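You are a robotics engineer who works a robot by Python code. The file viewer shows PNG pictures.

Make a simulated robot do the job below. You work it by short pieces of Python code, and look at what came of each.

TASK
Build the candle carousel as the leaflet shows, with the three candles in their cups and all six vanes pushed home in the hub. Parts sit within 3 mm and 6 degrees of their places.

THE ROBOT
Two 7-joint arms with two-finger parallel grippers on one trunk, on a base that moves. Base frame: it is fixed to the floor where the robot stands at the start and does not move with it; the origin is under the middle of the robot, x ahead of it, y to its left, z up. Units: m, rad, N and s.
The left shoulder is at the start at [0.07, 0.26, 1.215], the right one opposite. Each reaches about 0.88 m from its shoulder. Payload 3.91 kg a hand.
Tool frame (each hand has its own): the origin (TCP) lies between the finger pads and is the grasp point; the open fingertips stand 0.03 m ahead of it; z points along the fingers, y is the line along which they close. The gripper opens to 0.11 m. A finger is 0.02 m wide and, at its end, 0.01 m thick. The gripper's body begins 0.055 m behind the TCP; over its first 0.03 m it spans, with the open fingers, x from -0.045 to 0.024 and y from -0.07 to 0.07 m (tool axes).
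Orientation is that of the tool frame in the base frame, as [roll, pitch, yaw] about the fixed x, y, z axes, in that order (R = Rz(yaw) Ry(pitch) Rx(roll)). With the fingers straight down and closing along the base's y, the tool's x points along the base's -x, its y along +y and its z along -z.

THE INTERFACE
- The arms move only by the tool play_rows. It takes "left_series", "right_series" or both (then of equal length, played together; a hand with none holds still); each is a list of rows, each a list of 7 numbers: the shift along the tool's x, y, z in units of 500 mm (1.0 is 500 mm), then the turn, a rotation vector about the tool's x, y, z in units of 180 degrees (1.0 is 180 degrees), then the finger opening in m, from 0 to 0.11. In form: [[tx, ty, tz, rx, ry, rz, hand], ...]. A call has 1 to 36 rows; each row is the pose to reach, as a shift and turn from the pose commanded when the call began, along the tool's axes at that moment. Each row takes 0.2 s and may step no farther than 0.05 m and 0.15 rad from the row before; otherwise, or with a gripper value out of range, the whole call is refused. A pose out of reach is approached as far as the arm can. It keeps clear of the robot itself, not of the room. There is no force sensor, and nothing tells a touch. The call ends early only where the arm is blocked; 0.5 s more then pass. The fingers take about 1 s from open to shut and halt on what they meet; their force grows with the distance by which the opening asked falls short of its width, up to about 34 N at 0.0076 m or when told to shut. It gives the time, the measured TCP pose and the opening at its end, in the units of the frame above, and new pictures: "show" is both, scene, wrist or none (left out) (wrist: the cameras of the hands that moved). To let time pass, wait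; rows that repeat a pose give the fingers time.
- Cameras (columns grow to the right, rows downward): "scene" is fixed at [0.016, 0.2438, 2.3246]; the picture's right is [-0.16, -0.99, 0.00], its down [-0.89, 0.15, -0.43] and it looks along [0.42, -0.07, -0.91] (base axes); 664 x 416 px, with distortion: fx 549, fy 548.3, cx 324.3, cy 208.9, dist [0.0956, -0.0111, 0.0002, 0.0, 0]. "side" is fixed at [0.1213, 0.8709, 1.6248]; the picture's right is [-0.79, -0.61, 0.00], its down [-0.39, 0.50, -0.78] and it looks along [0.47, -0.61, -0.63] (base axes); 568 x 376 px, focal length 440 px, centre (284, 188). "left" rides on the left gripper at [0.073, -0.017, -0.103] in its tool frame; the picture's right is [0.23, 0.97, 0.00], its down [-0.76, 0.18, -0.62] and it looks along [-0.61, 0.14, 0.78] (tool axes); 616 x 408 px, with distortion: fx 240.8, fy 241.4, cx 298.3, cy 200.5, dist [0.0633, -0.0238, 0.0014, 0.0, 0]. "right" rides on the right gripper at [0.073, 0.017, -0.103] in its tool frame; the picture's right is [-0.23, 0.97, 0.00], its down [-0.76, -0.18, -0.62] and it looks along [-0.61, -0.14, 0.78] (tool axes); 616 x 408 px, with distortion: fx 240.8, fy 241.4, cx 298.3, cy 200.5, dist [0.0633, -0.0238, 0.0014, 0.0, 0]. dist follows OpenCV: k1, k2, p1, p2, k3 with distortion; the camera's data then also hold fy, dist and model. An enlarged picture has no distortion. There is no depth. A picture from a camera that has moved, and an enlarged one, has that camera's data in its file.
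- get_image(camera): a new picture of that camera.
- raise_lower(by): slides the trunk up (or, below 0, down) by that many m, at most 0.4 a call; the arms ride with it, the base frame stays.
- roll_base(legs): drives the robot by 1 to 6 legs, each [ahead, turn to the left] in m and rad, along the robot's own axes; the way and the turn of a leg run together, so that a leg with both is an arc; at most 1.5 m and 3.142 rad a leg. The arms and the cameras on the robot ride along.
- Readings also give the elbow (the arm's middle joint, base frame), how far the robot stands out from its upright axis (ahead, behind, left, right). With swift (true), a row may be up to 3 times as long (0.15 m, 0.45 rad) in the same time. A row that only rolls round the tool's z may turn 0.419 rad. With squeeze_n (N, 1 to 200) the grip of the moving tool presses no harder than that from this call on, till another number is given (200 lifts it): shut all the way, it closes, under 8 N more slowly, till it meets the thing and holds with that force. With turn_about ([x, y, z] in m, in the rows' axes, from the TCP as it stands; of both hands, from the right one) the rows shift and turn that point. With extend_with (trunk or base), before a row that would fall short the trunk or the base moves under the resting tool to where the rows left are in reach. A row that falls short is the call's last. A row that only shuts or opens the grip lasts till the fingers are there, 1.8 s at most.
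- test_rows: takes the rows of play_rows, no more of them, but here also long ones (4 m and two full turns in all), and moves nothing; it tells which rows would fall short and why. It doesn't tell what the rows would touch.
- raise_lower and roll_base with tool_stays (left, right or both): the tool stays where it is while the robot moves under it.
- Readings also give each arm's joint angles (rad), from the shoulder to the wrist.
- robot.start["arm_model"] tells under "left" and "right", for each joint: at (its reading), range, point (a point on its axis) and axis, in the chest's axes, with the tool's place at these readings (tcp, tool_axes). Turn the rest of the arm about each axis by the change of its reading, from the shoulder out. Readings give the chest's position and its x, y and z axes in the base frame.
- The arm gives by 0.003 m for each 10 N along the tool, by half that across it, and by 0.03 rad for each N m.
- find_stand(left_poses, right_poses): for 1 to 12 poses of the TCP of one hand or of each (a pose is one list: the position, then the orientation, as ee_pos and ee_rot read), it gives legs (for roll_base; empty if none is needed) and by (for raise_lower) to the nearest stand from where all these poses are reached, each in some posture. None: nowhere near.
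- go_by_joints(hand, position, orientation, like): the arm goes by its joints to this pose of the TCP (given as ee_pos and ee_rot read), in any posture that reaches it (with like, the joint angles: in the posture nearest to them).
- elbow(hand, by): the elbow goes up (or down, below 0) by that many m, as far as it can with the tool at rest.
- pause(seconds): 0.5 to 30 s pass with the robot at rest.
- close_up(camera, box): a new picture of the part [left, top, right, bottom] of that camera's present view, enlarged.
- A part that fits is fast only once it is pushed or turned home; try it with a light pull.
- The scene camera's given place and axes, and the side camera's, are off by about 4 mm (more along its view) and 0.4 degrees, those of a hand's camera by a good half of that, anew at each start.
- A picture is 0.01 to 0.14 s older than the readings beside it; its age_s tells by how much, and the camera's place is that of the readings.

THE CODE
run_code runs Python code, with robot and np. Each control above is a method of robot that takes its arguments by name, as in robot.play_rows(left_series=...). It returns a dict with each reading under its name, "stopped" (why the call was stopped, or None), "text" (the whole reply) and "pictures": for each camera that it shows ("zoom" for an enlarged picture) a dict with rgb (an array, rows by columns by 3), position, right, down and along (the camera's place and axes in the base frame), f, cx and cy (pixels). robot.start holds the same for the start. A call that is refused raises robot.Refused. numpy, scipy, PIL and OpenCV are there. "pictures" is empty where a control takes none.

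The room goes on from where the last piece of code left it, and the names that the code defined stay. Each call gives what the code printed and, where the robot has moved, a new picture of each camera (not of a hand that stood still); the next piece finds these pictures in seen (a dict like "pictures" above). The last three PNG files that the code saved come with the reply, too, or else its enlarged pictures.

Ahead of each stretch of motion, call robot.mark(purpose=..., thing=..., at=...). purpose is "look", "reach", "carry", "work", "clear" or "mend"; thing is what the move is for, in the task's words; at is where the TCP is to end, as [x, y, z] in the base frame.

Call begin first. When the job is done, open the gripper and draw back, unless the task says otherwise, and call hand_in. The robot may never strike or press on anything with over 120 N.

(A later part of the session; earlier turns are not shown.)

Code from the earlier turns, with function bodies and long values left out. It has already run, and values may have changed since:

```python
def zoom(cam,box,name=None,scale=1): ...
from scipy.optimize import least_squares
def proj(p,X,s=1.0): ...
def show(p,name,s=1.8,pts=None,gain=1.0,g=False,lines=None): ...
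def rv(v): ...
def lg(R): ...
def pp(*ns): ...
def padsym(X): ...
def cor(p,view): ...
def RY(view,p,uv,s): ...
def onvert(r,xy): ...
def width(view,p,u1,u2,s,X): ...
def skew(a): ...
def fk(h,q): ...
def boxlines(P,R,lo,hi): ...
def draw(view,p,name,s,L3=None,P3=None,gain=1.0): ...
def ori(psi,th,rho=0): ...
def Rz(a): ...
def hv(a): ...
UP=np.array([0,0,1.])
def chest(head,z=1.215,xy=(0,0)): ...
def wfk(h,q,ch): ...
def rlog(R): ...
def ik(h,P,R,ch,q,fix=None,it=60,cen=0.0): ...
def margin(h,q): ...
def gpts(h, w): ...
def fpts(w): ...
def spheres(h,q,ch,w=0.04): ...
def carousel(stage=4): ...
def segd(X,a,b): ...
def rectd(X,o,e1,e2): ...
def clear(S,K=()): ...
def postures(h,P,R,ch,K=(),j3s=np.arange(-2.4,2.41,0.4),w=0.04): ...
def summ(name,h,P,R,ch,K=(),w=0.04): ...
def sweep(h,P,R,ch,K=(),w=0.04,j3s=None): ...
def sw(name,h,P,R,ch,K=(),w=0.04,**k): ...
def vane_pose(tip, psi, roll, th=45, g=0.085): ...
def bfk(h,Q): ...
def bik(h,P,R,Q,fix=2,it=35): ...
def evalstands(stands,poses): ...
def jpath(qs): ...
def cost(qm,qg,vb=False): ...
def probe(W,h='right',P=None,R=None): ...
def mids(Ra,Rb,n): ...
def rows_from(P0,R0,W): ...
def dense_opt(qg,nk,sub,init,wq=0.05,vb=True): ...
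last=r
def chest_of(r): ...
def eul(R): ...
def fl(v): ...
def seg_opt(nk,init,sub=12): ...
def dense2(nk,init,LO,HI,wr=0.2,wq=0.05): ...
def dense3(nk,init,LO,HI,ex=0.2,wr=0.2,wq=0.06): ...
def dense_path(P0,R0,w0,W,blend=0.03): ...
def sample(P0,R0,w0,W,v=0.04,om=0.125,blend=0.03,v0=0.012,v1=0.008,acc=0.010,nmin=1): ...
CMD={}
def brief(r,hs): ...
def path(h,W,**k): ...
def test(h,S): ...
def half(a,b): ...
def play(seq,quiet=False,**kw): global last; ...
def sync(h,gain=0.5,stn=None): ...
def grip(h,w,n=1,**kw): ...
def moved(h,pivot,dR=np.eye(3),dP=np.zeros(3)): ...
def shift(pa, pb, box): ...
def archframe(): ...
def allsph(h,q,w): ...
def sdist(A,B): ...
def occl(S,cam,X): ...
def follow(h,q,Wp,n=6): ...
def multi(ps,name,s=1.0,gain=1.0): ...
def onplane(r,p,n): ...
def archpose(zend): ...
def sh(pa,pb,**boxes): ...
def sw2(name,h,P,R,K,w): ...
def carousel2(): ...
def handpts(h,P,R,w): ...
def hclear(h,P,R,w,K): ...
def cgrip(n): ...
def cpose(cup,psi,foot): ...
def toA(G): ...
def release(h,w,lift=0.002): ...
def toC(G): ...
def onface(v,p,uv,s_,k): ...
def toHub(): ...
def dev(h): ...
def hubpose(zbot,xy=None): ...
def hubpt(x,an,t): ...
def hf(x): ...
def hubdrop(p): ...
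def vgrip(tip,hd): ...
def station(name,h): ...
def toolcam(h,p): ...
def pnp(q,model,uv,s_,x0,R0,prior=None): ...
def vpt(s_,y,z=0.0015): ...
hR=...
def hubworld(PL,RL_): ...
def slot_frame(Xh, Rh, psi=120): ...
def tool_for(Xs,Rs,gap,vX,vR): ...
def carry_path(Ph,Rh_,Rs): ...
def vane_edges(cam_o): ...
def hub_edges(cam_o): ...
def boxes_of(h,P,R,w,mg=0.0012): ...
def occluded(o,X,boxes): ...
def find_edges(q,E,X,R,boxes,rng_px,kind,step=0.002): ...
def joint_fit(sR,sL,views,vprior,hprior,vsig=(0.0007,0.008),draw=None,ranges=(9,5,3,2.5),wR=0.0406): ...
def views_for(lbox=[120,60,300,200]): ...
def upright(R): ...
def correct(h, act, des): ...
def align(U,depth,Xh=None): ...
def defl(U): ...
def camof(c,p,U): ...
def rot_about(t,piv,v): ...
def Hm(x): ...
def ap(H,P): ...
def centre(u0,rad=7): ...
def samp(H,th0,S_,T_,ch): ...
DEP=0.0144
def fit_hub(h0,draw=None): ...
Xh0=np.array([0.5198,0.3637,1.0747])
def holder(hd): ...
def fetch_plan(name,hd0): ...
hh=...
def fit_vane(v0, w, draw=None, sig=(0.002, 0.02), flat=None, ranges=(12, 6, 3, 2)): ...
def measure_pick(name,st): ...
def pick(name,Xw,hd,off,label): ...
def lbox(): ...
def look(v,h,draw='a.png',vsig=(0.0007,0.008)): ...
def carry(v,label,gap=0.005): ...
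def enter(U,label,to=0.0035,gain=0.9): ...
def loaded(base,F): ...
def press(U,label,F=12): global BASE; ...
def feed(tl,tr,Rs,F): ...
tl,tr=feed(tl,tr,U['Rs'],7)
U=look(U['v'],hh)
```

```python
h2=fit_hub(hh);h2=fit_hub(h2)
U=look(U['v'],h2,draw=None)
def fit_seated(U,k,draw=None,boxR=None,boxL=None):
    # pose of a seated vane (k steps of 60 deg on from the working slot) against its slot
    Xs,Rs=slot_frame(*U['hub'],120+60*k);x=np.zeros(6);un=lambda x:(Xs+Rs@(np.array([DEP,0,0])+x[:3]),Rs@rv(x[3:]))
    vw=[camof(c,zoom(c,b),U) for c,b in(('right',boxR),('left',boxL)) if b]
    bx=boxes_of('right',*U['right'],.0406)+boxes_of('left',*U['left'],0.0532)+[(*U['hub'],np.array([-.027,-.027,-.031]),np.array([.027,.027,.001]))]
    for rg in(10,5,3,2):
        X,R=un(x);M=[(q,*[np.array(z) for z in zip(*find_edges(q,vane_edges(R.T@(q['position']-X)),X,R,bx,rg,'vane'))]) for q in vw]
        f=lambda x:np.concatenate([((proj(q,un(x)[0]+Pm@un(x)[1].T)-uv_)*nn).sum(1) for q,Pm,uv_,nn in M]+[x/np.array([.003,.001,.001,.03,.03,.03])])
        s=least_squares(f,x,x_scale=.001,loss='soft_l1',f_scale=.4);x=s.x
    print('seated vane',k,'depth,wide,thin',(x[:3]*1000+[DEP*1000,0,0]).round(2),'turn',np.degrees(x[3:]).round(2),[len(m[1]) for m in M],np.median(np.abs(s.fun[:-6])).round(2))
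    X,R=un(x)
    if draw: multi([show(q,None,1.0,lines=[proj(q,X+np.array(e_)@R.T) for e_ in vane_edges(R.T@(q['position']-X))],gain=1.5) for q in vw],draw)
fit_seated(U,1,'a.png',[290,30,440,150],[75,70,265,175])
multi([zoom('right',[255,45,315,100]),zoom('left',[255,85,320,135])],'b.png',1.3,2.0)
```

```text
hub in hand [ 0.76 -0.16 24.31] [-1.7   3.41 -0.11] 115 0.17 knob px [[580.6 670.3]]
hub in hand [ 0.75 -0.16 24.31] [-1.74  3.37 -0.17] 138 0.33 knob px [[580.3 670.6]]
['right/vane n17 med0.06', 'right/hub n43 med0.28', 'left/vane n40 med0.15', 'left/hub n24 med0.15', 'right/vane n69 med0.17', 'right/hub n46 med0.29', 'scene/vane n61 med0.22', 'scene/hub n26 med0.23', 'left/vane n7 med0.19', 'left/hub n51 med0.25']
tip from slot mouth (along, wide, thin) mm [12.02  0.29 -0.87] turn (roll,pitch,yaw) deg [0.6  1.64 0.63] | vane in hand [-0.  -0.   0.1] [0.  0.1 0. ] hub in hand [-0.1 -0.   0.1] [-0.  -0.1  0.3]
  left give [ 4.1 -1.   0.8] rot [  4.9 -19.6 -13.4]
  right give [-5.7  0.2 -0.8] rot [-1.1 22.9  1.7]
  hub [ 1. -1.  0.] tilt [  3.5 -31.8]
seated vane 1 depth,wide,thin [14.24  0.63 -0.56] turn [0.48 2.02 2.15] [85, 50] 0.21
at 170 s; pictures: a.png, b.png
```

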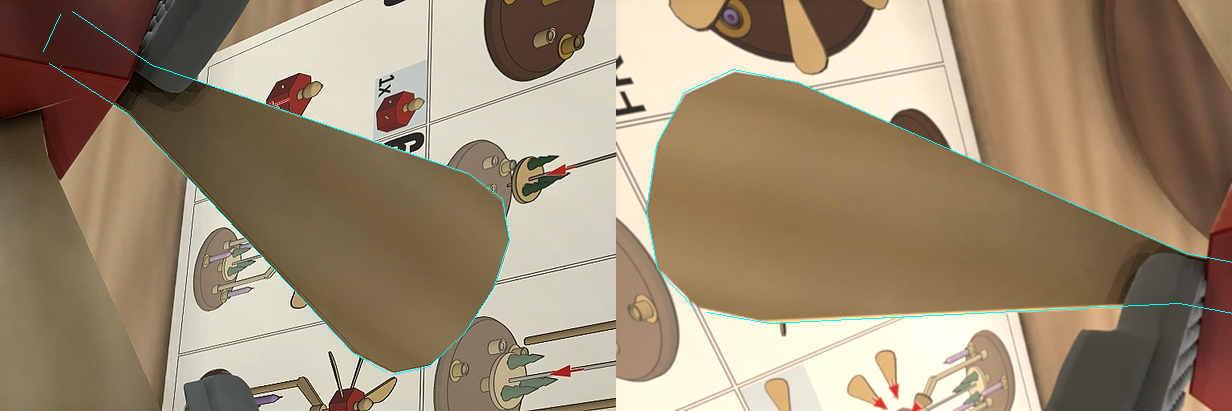

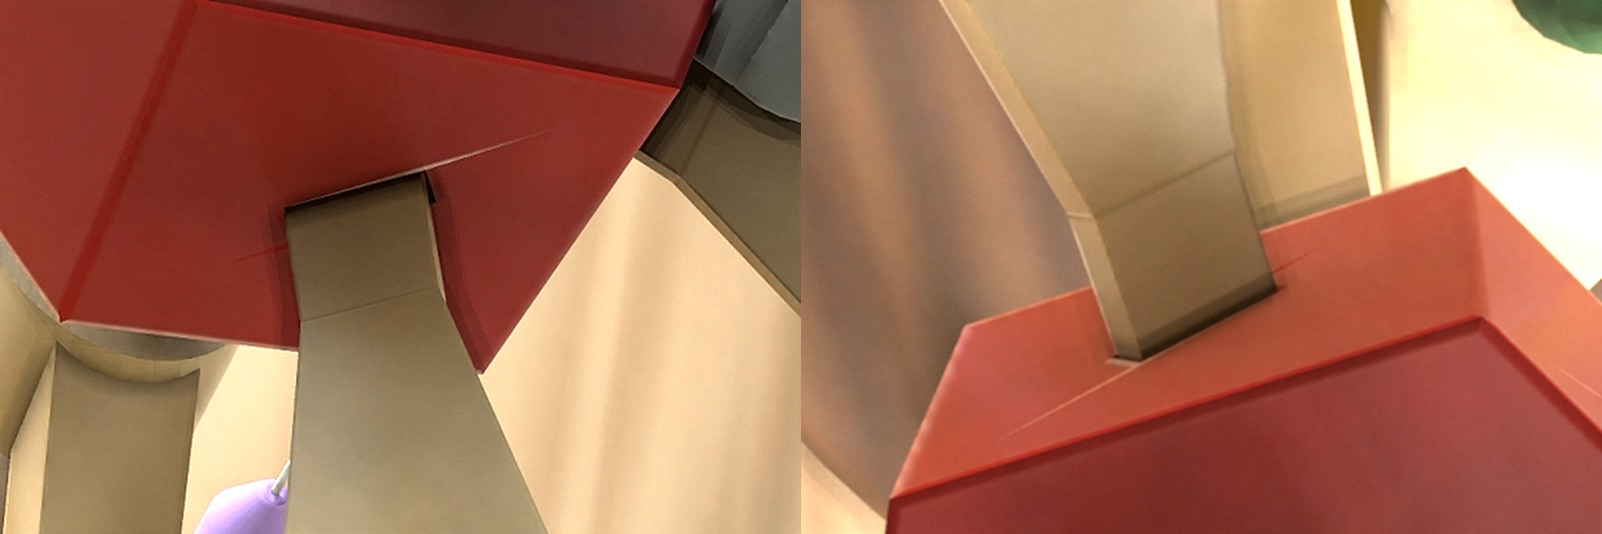

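```python
hh=h2
tl,tr=align(U,U['d'][0]+0.0003)
for h,t in(('left',tl),('right',tr)): print(h,((t[0]-CMD[h][0])*1000).round(1),(lg(t[1]@CMD[h][1].T)*1000).round(1))
robot.mark(purpose='work',thing='vane 2',at=tr[0].tolist())
play({'right':path('right',[tr],v=0.003,nmin=4),'left':path('left',[tl],v=0.003,nmin=4)})
hh=fit_hub(fit_hub(hh));U=look(U['v'],hh)
```

```text
left [-1.1  1.7 -0.1] [-31.8  -3.5  -0. ]
right [-0.6  0.9  1.3] [-0.8  2.3  7.5]
t 171.4 stopped None ["left joints allow a turn about the tool's z of: [1.222, -4.887]", "right joints allow a turn about the tool's z of: [5.76, -0.349]"]
  right [0.5658 0.2636 1.0755] dP [ 2.2 -4.9 -0.5] dR [-15.6 -10.7  -5.3] w 0.0407 q [ 1.2   0.71 -1.23  1.88 -0.82 -0.01 -2.64] elb [ 0.5  -0.17  1.2 ]
  left [0.5181 0.3661 1.0995] dP [-2.5  4.   1.8] dR [20.3 15.6  2.9] w 0.0532 q [ 1.91  0.07 -1.9   1.55 -1.2   0.33 -1.93] elb [0.35 0.56 1.41]
hub in hand [ 0.77 -0.21 24.14] [-1.73  4.85  0.12] 119 0.15 knob px [[581.9 663.6]]
hub in hand [ 0.76 -0.2  24.15] [-1.74  4.84  0.05] 128 0.21 knob px [[581.9 663.7]]
['right/vane n16 med0.25', 'right/hub n42 med0.35', 'left/vane n40 med0.24', 'left/hub n25 med0.23', 'right/vane n74 med0.22', 'right/hub n52 med0.25', 'scene/vane n61 med0.18', 'scene/hub n31 med0.33', 'left/vane n7 med0.45', 'left/hub n50 med0.26']
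tip from slot mouth (along, wide, thin) mm [12.88  0.11 -0.12] turn (roll,pitch,yaw) deg [0.73 1.43 0.81] | vane in hand [-0.7  0.1  0.8] [ 0.1  0.3 -0.1] hub in hand [-0.1 -0.   0.1] [-0.1 -0.2  0.2]
  left give [ 4.3 -0.3  1.3] rot [  3.1 -23.3 -13.6]
  right give [-4.6  0.3 -0.1] rot [-2.2 18.9  7.3]
  hub [-0.8 -0.2  0.2] tilt [  2.4 -28.8]
at 171 s; pictures: scene, side, a.png, a2.png
```

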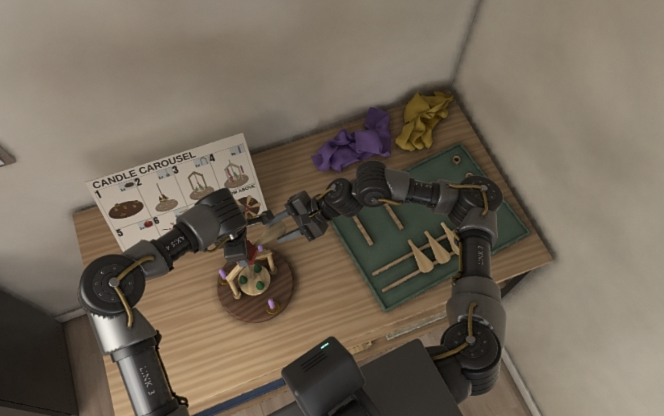

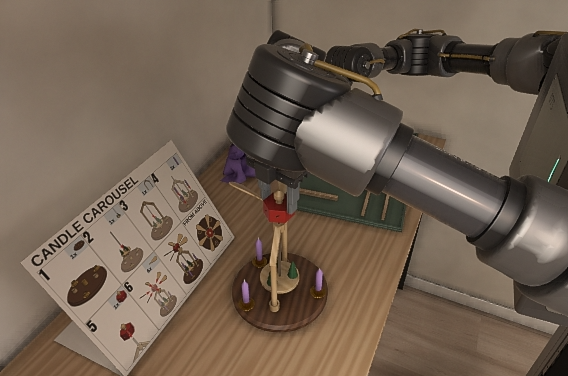

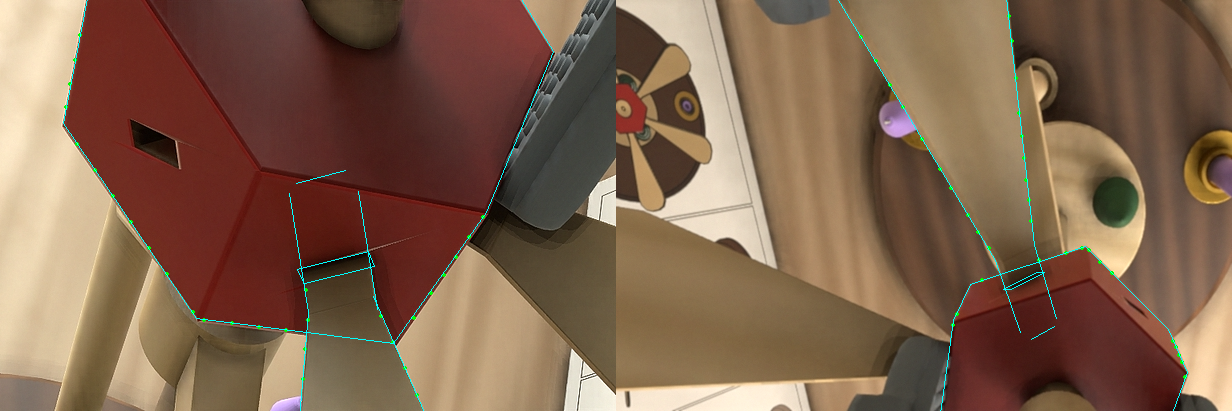

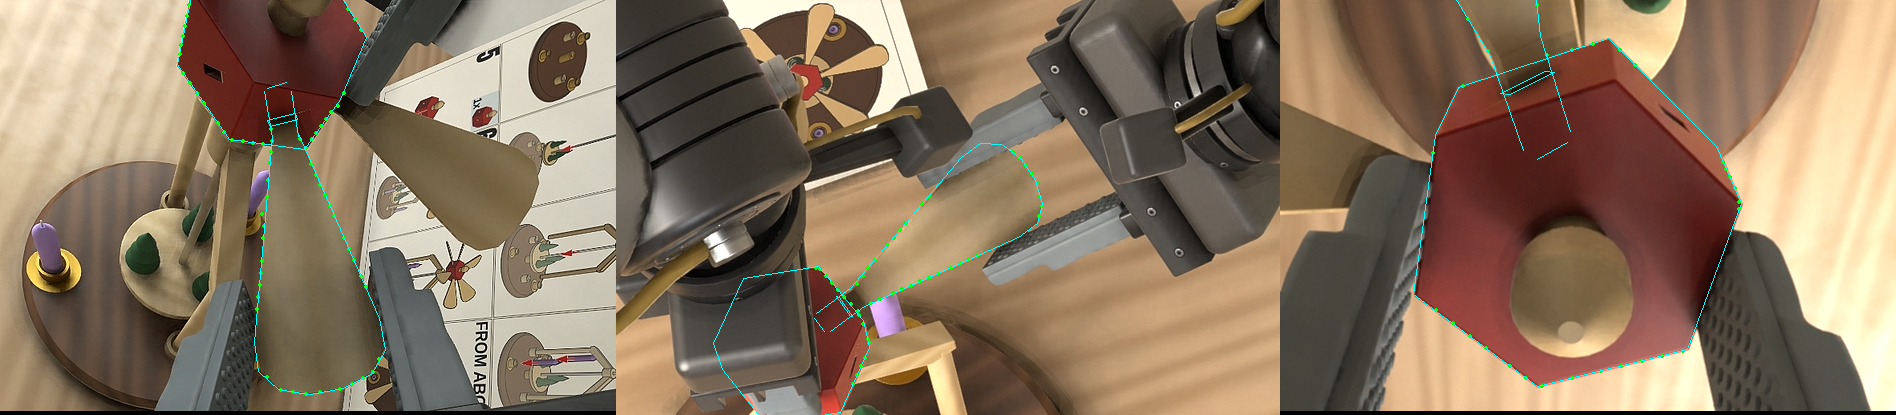

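```python
Rs=U['Rs'];des=(U['Xs']+Rs[:,0]*(U['d'][0]+0.0003),Rs@rv([0,-0.006,-0.003]))
tr=correct('right',U['vane'],des)
print(((tr[0]-CMD['right'][0])*1000).round(1),(lg(tr[1]@CMD['right'][1].T)*1000).round(1))
robot.mark(purpose='work',thing='vane 2',at=tr[0].tolist())
play({'right':path('right',[tr],v=0.003,nmin=4)})
hh=fit_hub(fit_hub(hh));U=look(fit_vane(U['v'],0.0406,sig=(.001,.01)),hh)
```

```text
[ 0.3 -0.1 -3.3] [36.8  7.   3.8]
t 172.6 stopped None ["right joints allow a turn about the tool's z of: [5.76, -0.349]"]
  right [0.5659 0.2642 1.0716] dP [ 2.  -4.2 -1. ] dR [-13.4  -6.9  -2.4] w 0.0407 q [ 1.17  0.72 -1.22  1.87 -0.78  0.01 -2.67] elb [ 0.5  -0.18  1.19]
hub in hand [ 0.78 -0.21 24.07] [-1.78  5.6   0.12] 111 0.13 knob px [[582.7 659.8]]
hub in hand [ 0.77 -0.22 24.08] [-1.78  5.61  0.14] 116 0.13 knob px [[582.6 659.7]]
vane shift [ 0.22  0.14 -0.5 ] [0.01 0.02 0.12] 104 0.18
['right/vane n16 med0.26', 'right/hub n43 med0.49', 'left/vane n36 med0.20', 'left/hub n24 med0.30', 'right/vane n76 med0.23', 'right/hub n53 med0.22', 'scene/vane n62 med0.27', 'scene/hub n29 med0.13', 'left/vane n9 med0.43', 'left/hub n51 med0.20']
tip from slot mouth (along, wide, thin) mm [13.49  0.06 -0.06] turn (roll,pitch,yaw) deg [0.42 0.57 0.11] | vane in hand [-0.4  0.1  0.2] [ 0.   0.5 -0.1] hub in hand [-0.2 -0.   0.1] [-0.1 -0.2  0.2]
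  left give [ 4.  -0.3  1. ] rot [  3.4 -24.3 -12.5]
  right give [-4.4  0.3  0. ] rot [-0.4 15.3  7.4]
  hub [-0.5 -0.3 -0. ] tilt [  3.6 -41.5]
at 173 s; pictures: scene, right, side, a.png, a2.png
```

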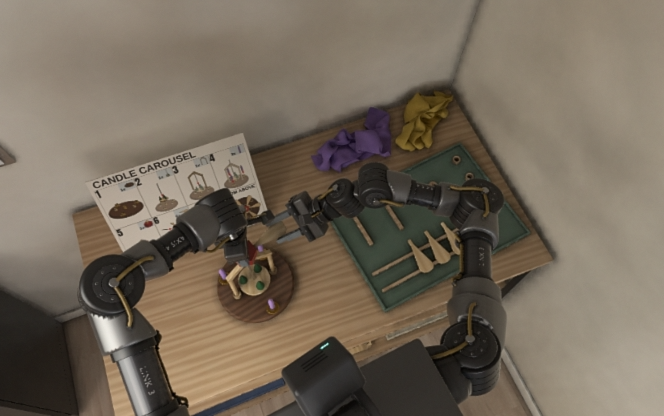

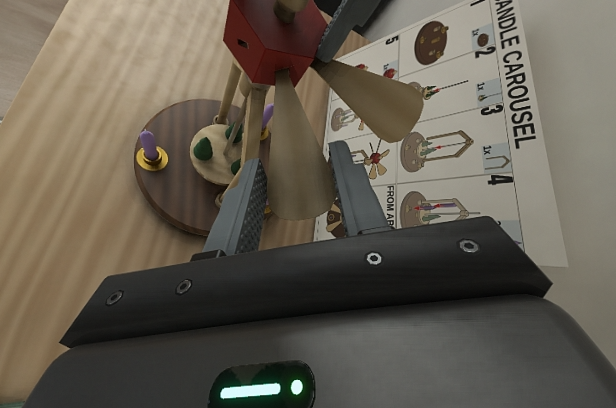

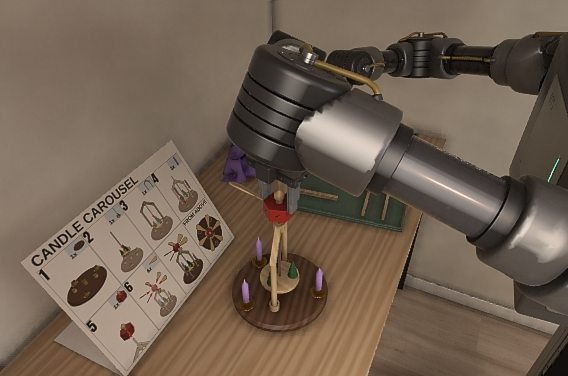

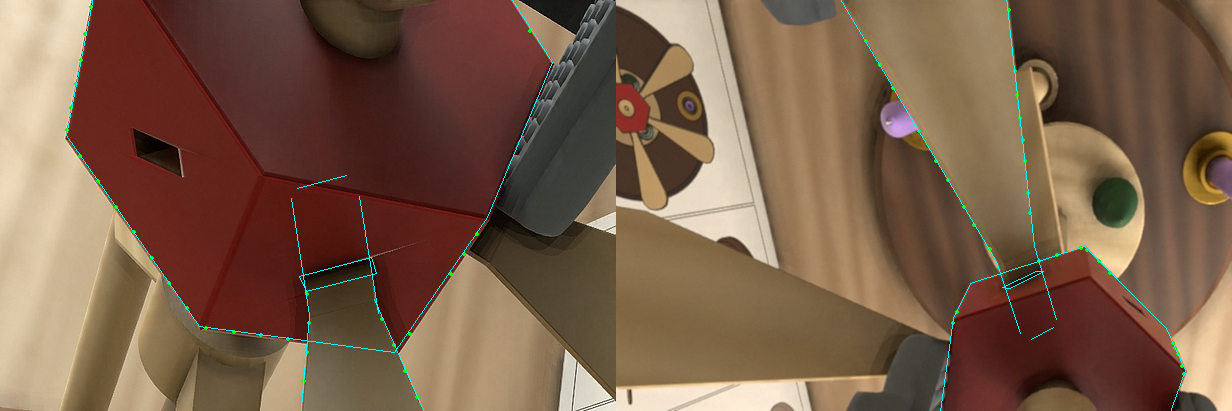

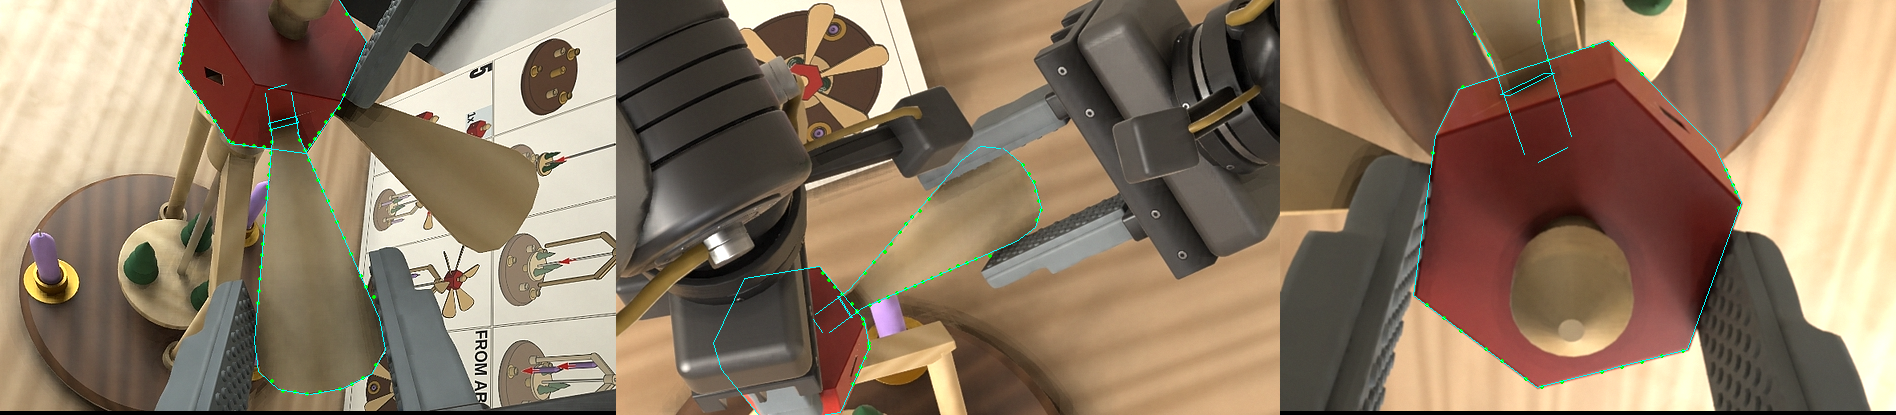

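```python
tl=(U['left'][0]+np.array([0,0.0008,-0.0008]),U['left'][1],0.0);tr=(U['right'][0].copy(),U['right'][1],0.0)
HG=np.array([Xh0[0]+0.0002,Xh0[1]+0.001,Xh0[2]+0.0232])
robot.mark(purpose='mend',thing='hub',at=HG.tolist())
play({'right':path('right',[tr],v=0.004,nmin=2),'left':path('left',[tl],v=0.004,nmin=2)})
grip('left',0.063);assert last['left_width']>0.060
def swing_back(): 
    P,R,w=CMD['left'];hi=HG+UP*0.010
    return path('left',[(hi,ori(268,0),w,0.004),(hi,ori(212,0),w,0.004),(HG,ori(210,0),w)],v0=0.006,v1=0.004)
SL=swing_back()
Xs,Rs=slot_frame(Xh0,Rz(270));Pn,Rn=tool_for(Xs,Rs,-U['d'][0],*U['v'])
print((Pn-CMD['right'][0])*1000,lg(Rn@CMD['right'][1].T)*1000,len(SL))
SR=[tuple(CMD['right'])]*2+path('right',[(Pn,Rn,0.0)],v=0.002,nmin=4)
if test('left',SL): play({'left':SL,'right':SR})
h0=(np.array([0,0,0.024]),hR)
h2=fit_hub(fit_hub(fit_hub(h0)))
```

```text
t 173.3 stopped None ["left joints allow a turn about the tool's z of: [1.222, -4.887]", "right joints allow a turn about the tool's z of: [5.76, -0.349]"]
  right [0.5661 0.2647 1.0716] dP [ 0.1  0.2 -0.7] dR [1.7 0.4 2.5] w 0.0407 q [ 1.17  0.72 -1.22  1.87 -0.77  0.01 -2.67] elb [ 0.5  -0.18  1.19]
  left [0.5176 0.3659 1.0995] dP [-0.7 -0.2  1.5] dR [-0.3  3.   2.4] w 0.0532 q [ 1.91  0.07 -1.9   1.55 -1.21  0.34 -1.93] elb [0.36 0.56 1.42]
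t 173.9 stopped None ["left joints allow a turn about the tool's z of: [1.222, -4.887]"]
  left [0.5176 0.3661 1.0998] dP [-0.7 -0.   1.8] dR [1.7 2.  3.5] w 0.0632 q [ 1.91  0.07 -1.9   1.55 -1.21  0.34 -1.93] elb [0.36 0.56 1.42]
[-0.7233 -0.5005  3.4056] [-29.7906  -5.0853 -11.9046] 14
every row is in reach
t 177.0 stopped None ["left joints allow a turn about the tool's z of: [0.349, -5.934]", "right joints allow a turn about the tool's z of: [5.76, -0.349]"]
  left [0.5188 0.365  1.0993] dP [-1.2  0.3  1.4] dR [-0.6  4.3  5. ] w 0.0632 q [ 2.03 -0.03 -2.13  1.54 -1.01  0.48 -2.9 ] elb [0.35 0.52 1.45]
  right [0.5652 0.2643 1.0747] dP [-0.   0.3 -1. ] dR [-1.5 -2.8  3.6] w 0.0407 q [ 1.19  0.71 -1.23  1.88 -0.8  -0.02 -2.64] elb [ 0.5  -0.18  1.2 ]
hub in hand [ 0.   -0.31 24.07] [-0.89  0.24 -0.09] 147 0.14 knob px [[576.9 697.2]]
hub in hand [ 0.35 -0.83 23.95] [-2.2   1.   -0.05] 161 0.14 knob px [[564.1 687.8]]
hub in hand [ 0.36 -0.83 23.92] [-2.2   0.98 -0.06] 163 0.13 knob px [[564. 688.]]
at 177 s; pictures: scene, left, side, 461_zoom.png, 462_zoom.png, 463_zoom.png
```

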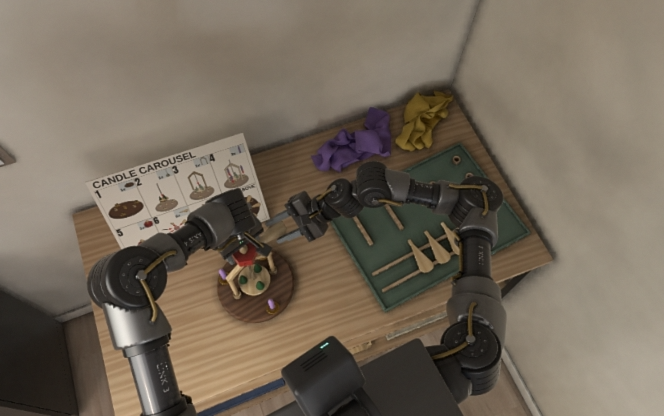

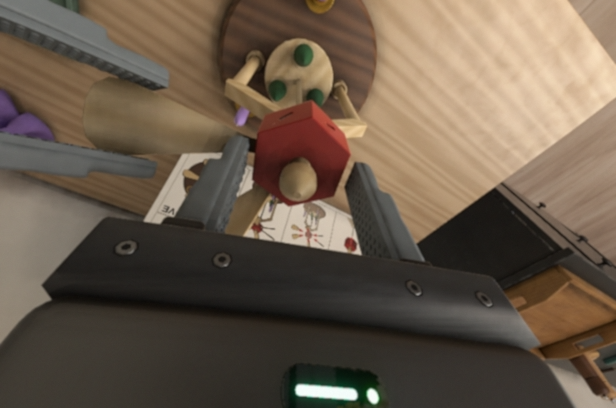

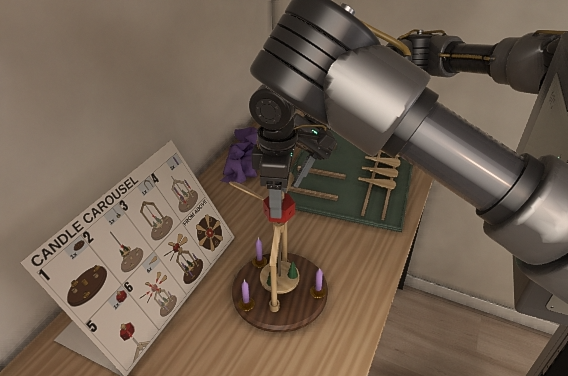

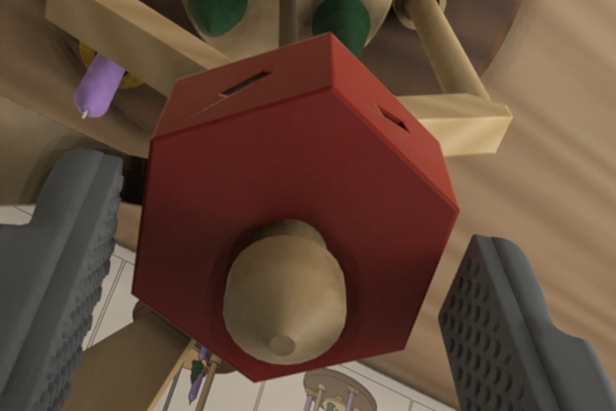

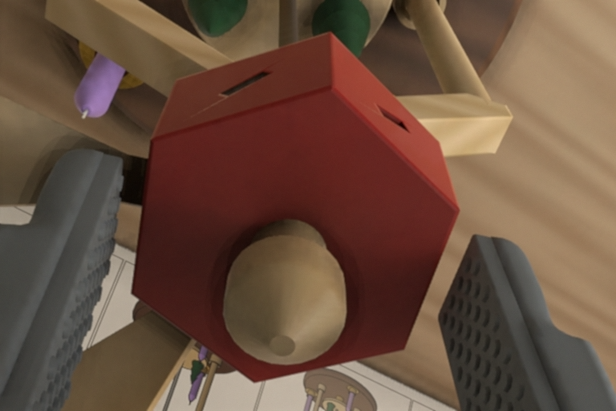

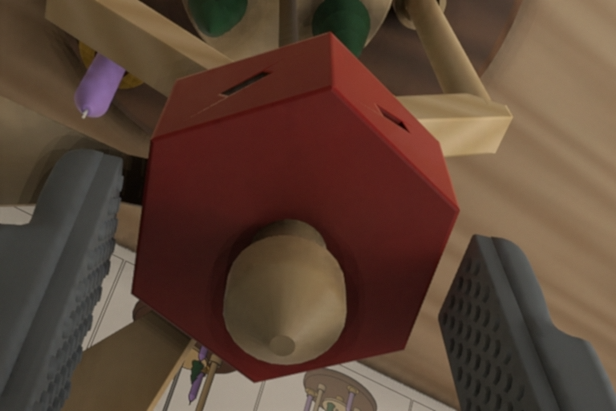

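```python
HT=(np.array([0,0,0.0226]),np.diag([1.,-1,-1]))
def regrip(h2):
    # put the tool square on the hub as it stands, then shut
    P,R,w=CMD['left'];Xh,Rh=P+R@h2[0],R@h2[1];Rn=Rh@HT[1].T;Pn=Xh-Rn@HT[0]
    print('regrip move',((Pn-P)*1000).round(1),np.degrees(lg(Rn@R.T)).round(1))
    play({'left':[(Pn,Rn,w)]},quiet=True)
    if dev('left')<0.0035: grip('left',0.0)
    return fit_hub(fit_hub(HT))
robot.mark(purpose='reach',thing='hub',at=HG.tolist())
hh=regrip(h2)
U=look(fit_vane(U['v'],0.0406,sig=(.001,.01)),hh)
```

```text
regrip move [ 0.2 -1.9 -1.3] [2.5 0.2 0.3]
t 178.9 stopped None ["left joints allow a turn about the tool's z of: [0.349, -5.934]"]
  left [0.5201 0.3622 1.0982] dP [-0.1 -0.6  1.6] dR [ 0.6  2.8 -0.4] w 0.0531 q [ 2.04 -0.07 -2.14  1.52 -1.04  0.49 -2.9 ] elb [0.35 0.5  1.46]
hub in hand [ 0.29 -0.07 22.71] [-0.13 -0.14 -0.04] 159 0.14 knob px [[585.2 708.6]]
hub in hand [ 0.29 -0.05 22.73] [-0.11 -0.14 -0.08] 165 0.15 knob px [[585.5 708.5]]
vane shift [0.1  0.2  0.15] [0.02 0.11 0.22] 95 0.08
['right/vane n12 med0.11', 'right/hub n28 med0.18', 'left/vane n40 med0.18', 'left/hub n20 med0.15', 'right/vane n75 med0.17', 'right/hub n35 med0.16', 'scene/vane n35 med0.28', 'scene/hub n16 med0.15', 'left/vane n6 med0.52', 'left/hub n68 med0.14']
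tip from slot mouth (along, wide, thin) mm [13.63  0.34 -0.72] turn (roll,pitch,yaw) deg [0.74 2.69 1.45] | vane in hand [-0.1  0.1 -0. ] [ 0.  0. -0.] hub in hand [-0.1 -0.   0.2] [ 0.1 -0.2  0.2]
  left give [-0.6  0.1  1.2] rot [ 0.5 -1.3 -3.6]
  right give [ 0.1  0.4 -1.1] rot [-2.5  1.6  5.2]
  hub [-0.2 -0.9 -0.1] tilt [  9.6 -46.2]
at 179 s; pictures: scene, left, side, a.png, a2.png
```

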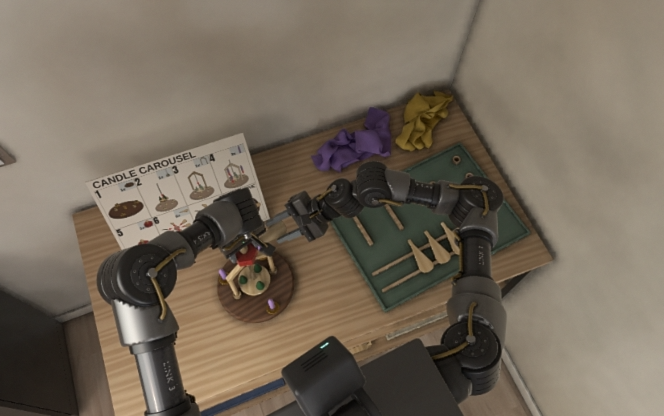

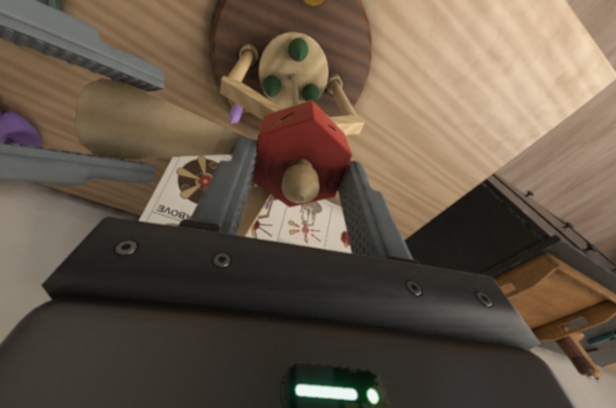

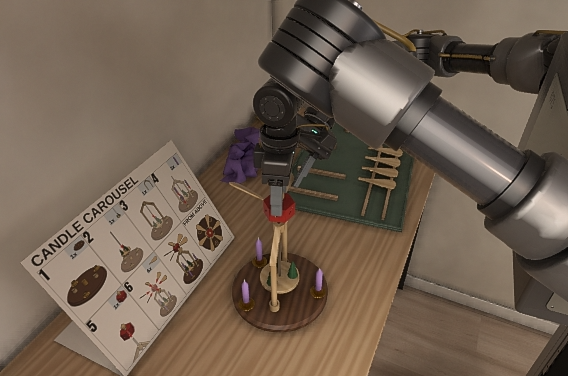

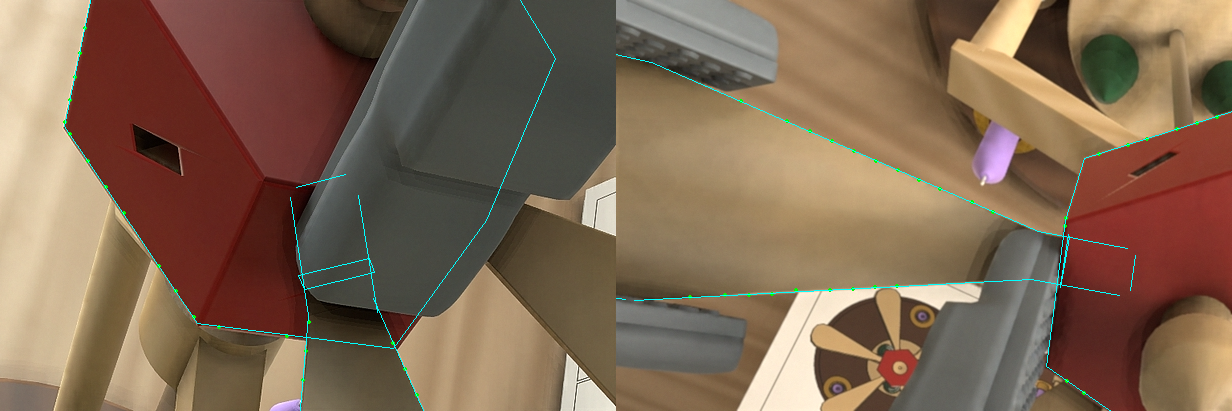

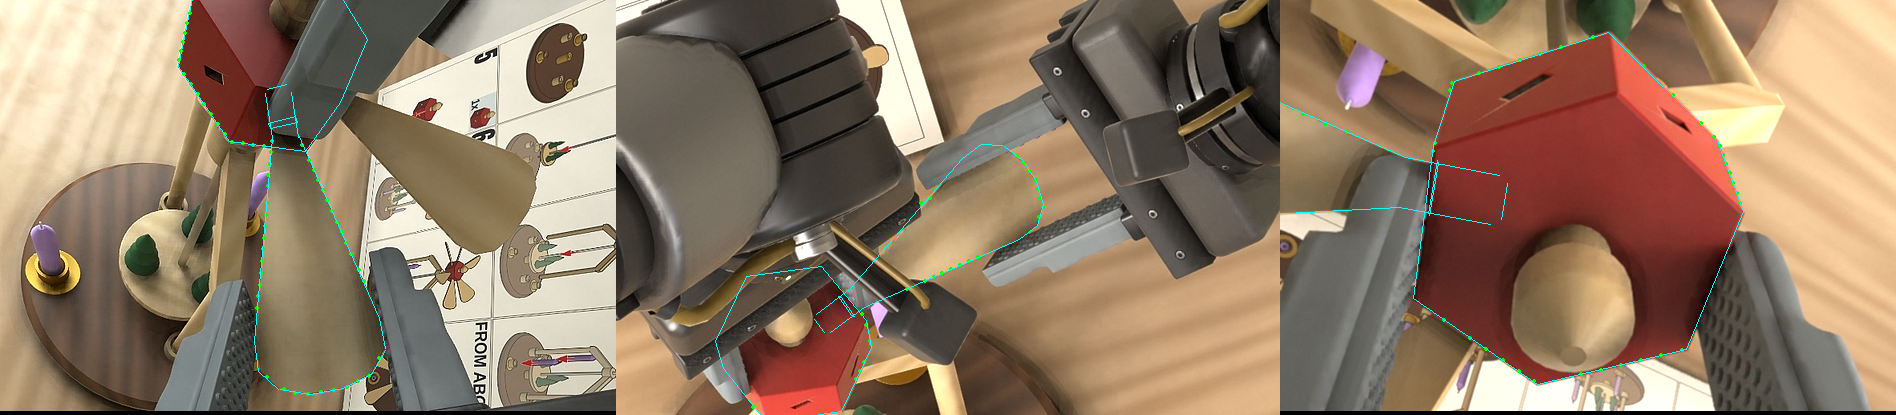

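```python
def press2(U,label,F=25,d1=0.0100):
    global BASE
    tl,tr=align(U,DEP);Xs,Rs=slot_frame(Xh0,upright(U['hub'][1]));ax=Rs[:,0];BASE=(tl,tr,Rs)
    d0=U['d'][0];SL=[];SR=[]
    def add(d,F):
        l,r=feed(tl,(tr[0]-ax*(DEP-d),tr[1],0.0),Rs,F);SL.append(l);SR.append(r)
    if d0<d1-0.002:
        for d in np.linspace(d0,d1,3)[1:]: add(d,0)
        d0=d1
    else: add(d0,0)
    for F_ in(7,14,20): add(d0,F_)
    for t in(.5,1): add(d0+(DEP-d0)*t,20+(F-20)*t)
    robot.mark(purpose='work',thing=label,at=SR[-1][0].tolist());play({'right':SR,'left':SL})
press2(U,'vane 2')
hh=fit_hub(hh);U=look(fit_vane(U['v'],0.0406,sig=(.001,.01)),hh)
```

```text
t 180.6 stopped None ["left joints allow a turn about the tool's z of: [0.349, -5.934]", "right joints allow a turn about the tool's z of: [5.76, -0.349]"]
  right [0.5676 0.266  1.075 ] dP [ 3.8 -3.3 -0.6] dR [-7.4 -3.3 -0.3] w 0.0407 q [ 1.19  0.71 -1.22  1.86 -0.8   0.02 -2.66] elb [ 0.5  -0.17  1.2 ]
  left [0.5216 0.3644 1.0984] dP [-1.2  4.1  1.8] dR [25.8 11.9  5.1] w 0.0531 q [ 2.03 -0.03 -2.13  1.54 -1.01  0.46 -2.89] elb [0.35 0.52 1.45]
hub in hand [ 0.33 -0.03 22.6 ] [-0.14 -0.11 -0.13] 159 0.16 knob px [[585.7 709. ]]
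vane shift [ 0.21  0.11 -1.12] [0.09 0.26 0.03] 107 0.22
['right/vane n12 med0.40', 'right/hub n33 med0.30', 'left/vane n38 med0.20', 'left/hub n25 med0.21', 'right/vane n77 med0.16', 'right/hub n38 med0.17', 'scene/vane n42 med0.25', 'scene/hub n19 med0.37', 'left/vane n8 med0.45', 'left/hub n74 med0.18']
tip from slot mouth (along, wide, thin) mm [14.04  0.04 -0.11] turn (roll,pitch,yaw) deg [ 0.56 -0.   -0.38] | vane in hand [-0.3  0.1 -0. ] [ 0.   0.4 -0.1] hub in hand [-0.1 -0.   0.2] [ 0.  -0.1  0.2]
  left give [ 5.2 -0.8  0.8] rot [ -4.2 -25.4 -13.5]
  right give [-4.8 -0.7 -0.7] rot [-0.2  8.1  5.1]
  hub [0.6 1.  0.2] tilt [-5.8 -1.3]
at 181 s; pictures: scene, left, side, a.png, a2.png
```

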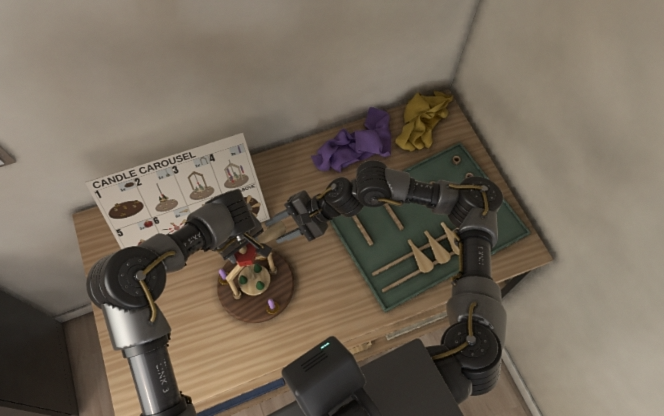

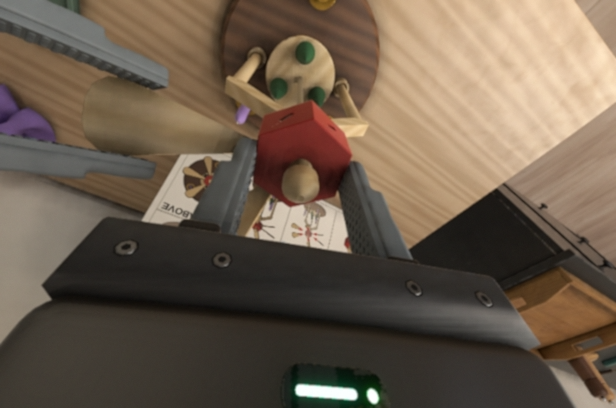

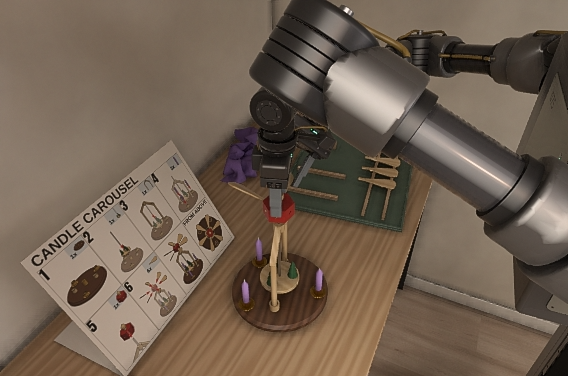

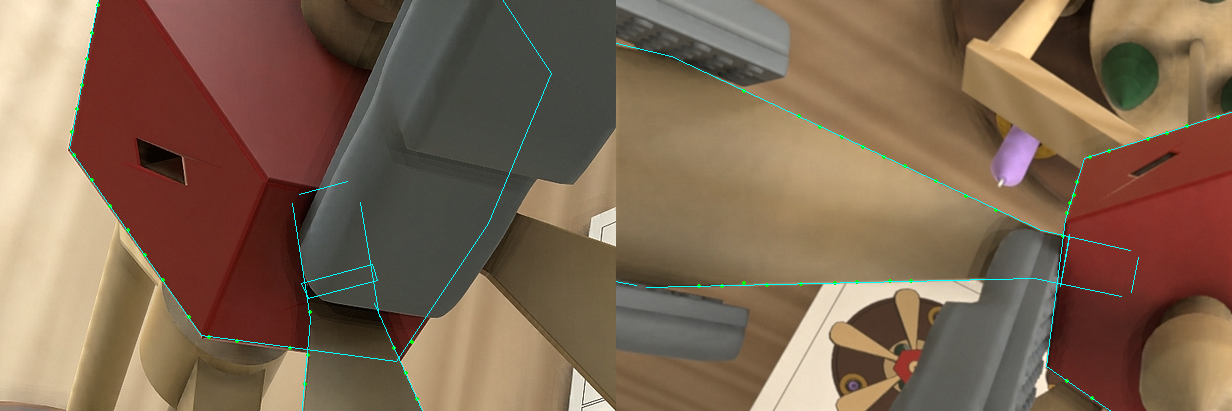

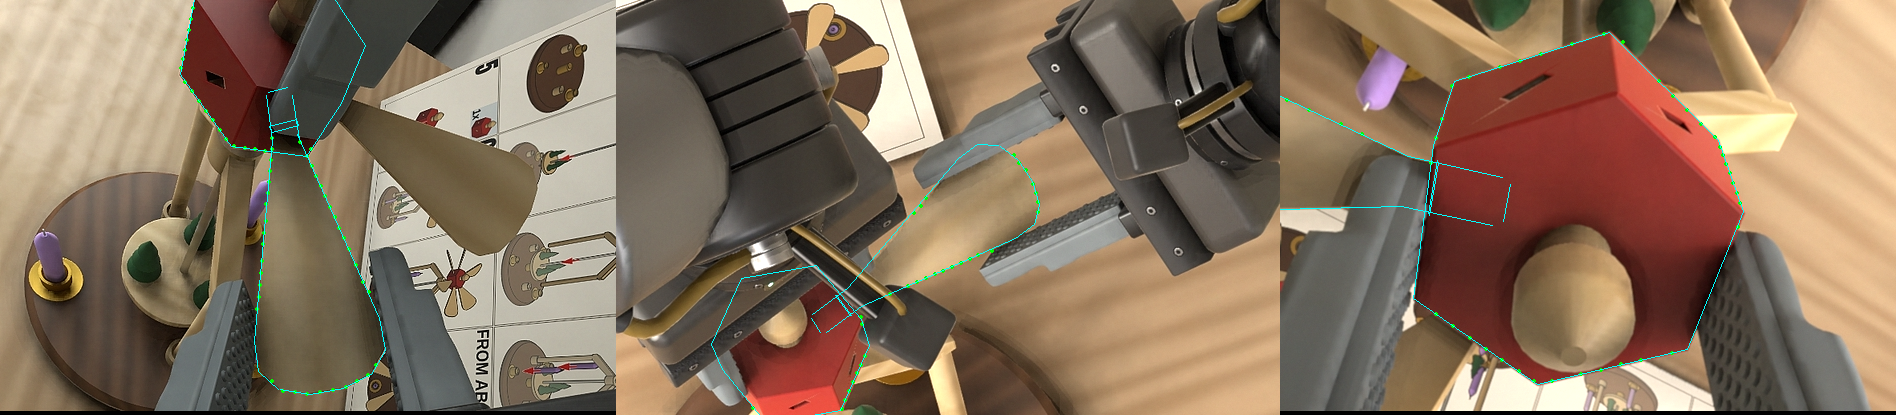

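```python
Rs=U['Rs'];ax=Rs[:,0];n_=np.cross(UP,ax)
tl=(CMD['left'][0]-ax*0.0014,rv(n_*0.007)@CMD['left'][1],0.0);tr=(CMD['right'][0]+ax*0.0014,CMD['right'][1],0.0)
robot.mark(purpose='work',thing='vane 2',at=tr[0].tolist())
play({'right':path('right',[tr],v=0.003,nmin=2),'left':path('left',[tl],v=0.003,nmin=2)})
hh=fit_hub(hh);U=look(fit_vane(U['v'],0.0406,sig=(.001,.01)),hh,draw=None)
fit_seated(U,1,'a.png',[290,30,440,160],[200,170,290,260])
```

```text
t 181.4 stopped None ["left joints allow a turn about the tool's z of: [0.349, -5.934]", "right joints allow a turn about the tool's z of: [5.76, -0.349]"]
  right [0.5673 0.2655 1.0751] dP [ 4.2 -5.  -0.5] dR [-9.1 -4.6 -5.7] w 0.0407 q [ 1.19  0.71 -1.22  1.86 -0.8   0.01 -2.65] elb [ 0.49 -0.17  1.2 ]
  left [0.522  0.3639 1.0985] dP [-1.5  4.8  1.9] dR [30.6 19.4  3. ] w 0.0534 q [ 2.03 -0.03 -2.13  1.54 -1.01  0.47 -2.9 ] elb [0.35 0.52 1.45]
hub in hand [ 0.33 -0.02 22.65] [-0.21 -0.06 -0.06] 150 0.15 knob px [[585.4 708.3]]
vane shift [ 0.2   0.09 -0.22] [ 0.03 -0.06  0.08] 107 0.16
['right/vane n11 med0.34', 'right/hub n33 med0.25', 'left/vane n39 med0.13', 'left/hub n25 med0.15', 'right/vane n77 med0.17', 'right/hub n36 med0.18', 'scene/vane n39 med0.27', 'scene/hub n19 med0.13', 'left/vane n8 med0.36', 'left/hub n70 med0.18']
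tip from slot mouth (along, wide, thin) mm [14.32  0.08 -0.25] turn (roll,pitch,yaw) deg [ 0.36  0.41 -0.3 ] | vane in hand [-0.2  0.1 -0. ] [-0.   0.2 -0. ] hub in hand [-0.1 -0.   0.3] [-0.  -0.1  0.2]
  left give [ 5.7 -1.1  0.5] rot [  0.3 -29.9 -20.2]
  right give [-6.7 -0.6 -0.4] rot [-0.5 11.5  2.7]
  hub [1.3 0.4 0.1] tilt [-1.5 -1.8]
seated vane 1 depth,wide,thin [14.03  0.58 -1.21] turn [1.11 2.39 1.72] [85, 5] 0.07
at 181 s; pictures: scene, side, a.png
```

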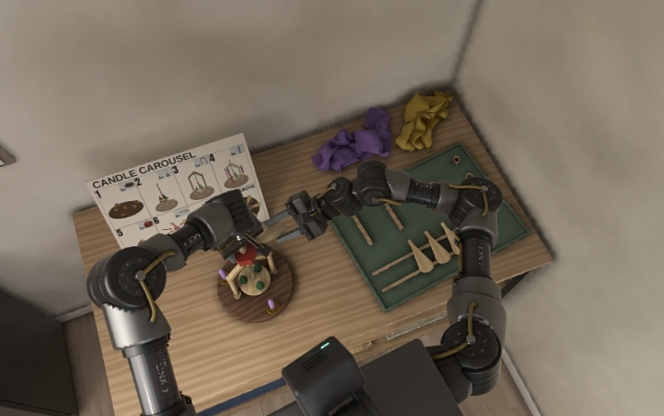

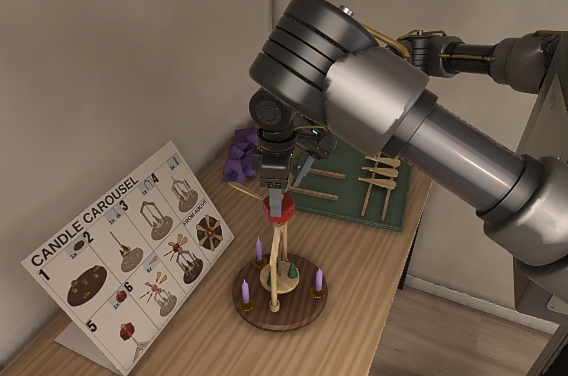

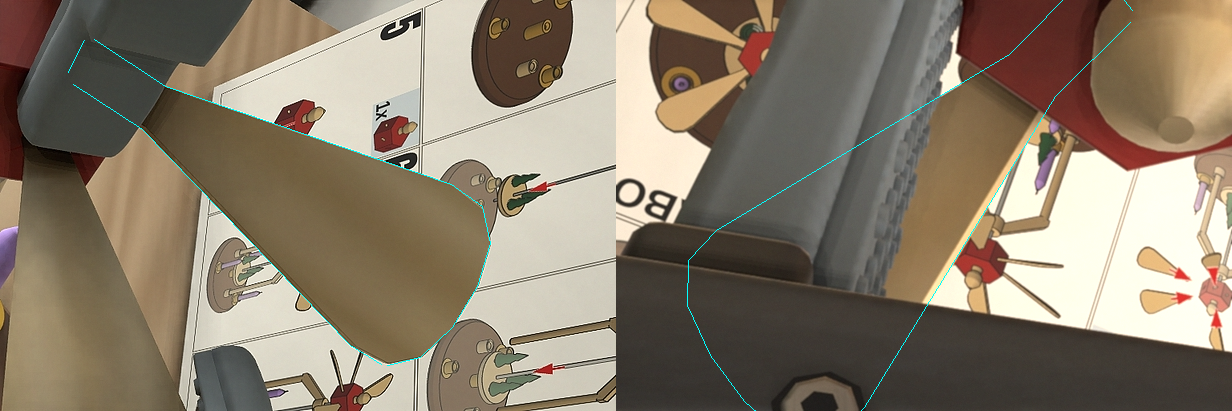

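```python
L2=zoom('side',[160,228,202,266]);show(L2,'a.png',2.5,gain=1.6)
a=zoom('right',[228,25,268,60]);b=zoom('left',[272,100,340,140])
multi([a,b],'b.png',1.4,2.2)
```

```text
at 181 s; pictures: a.png, b.png
```

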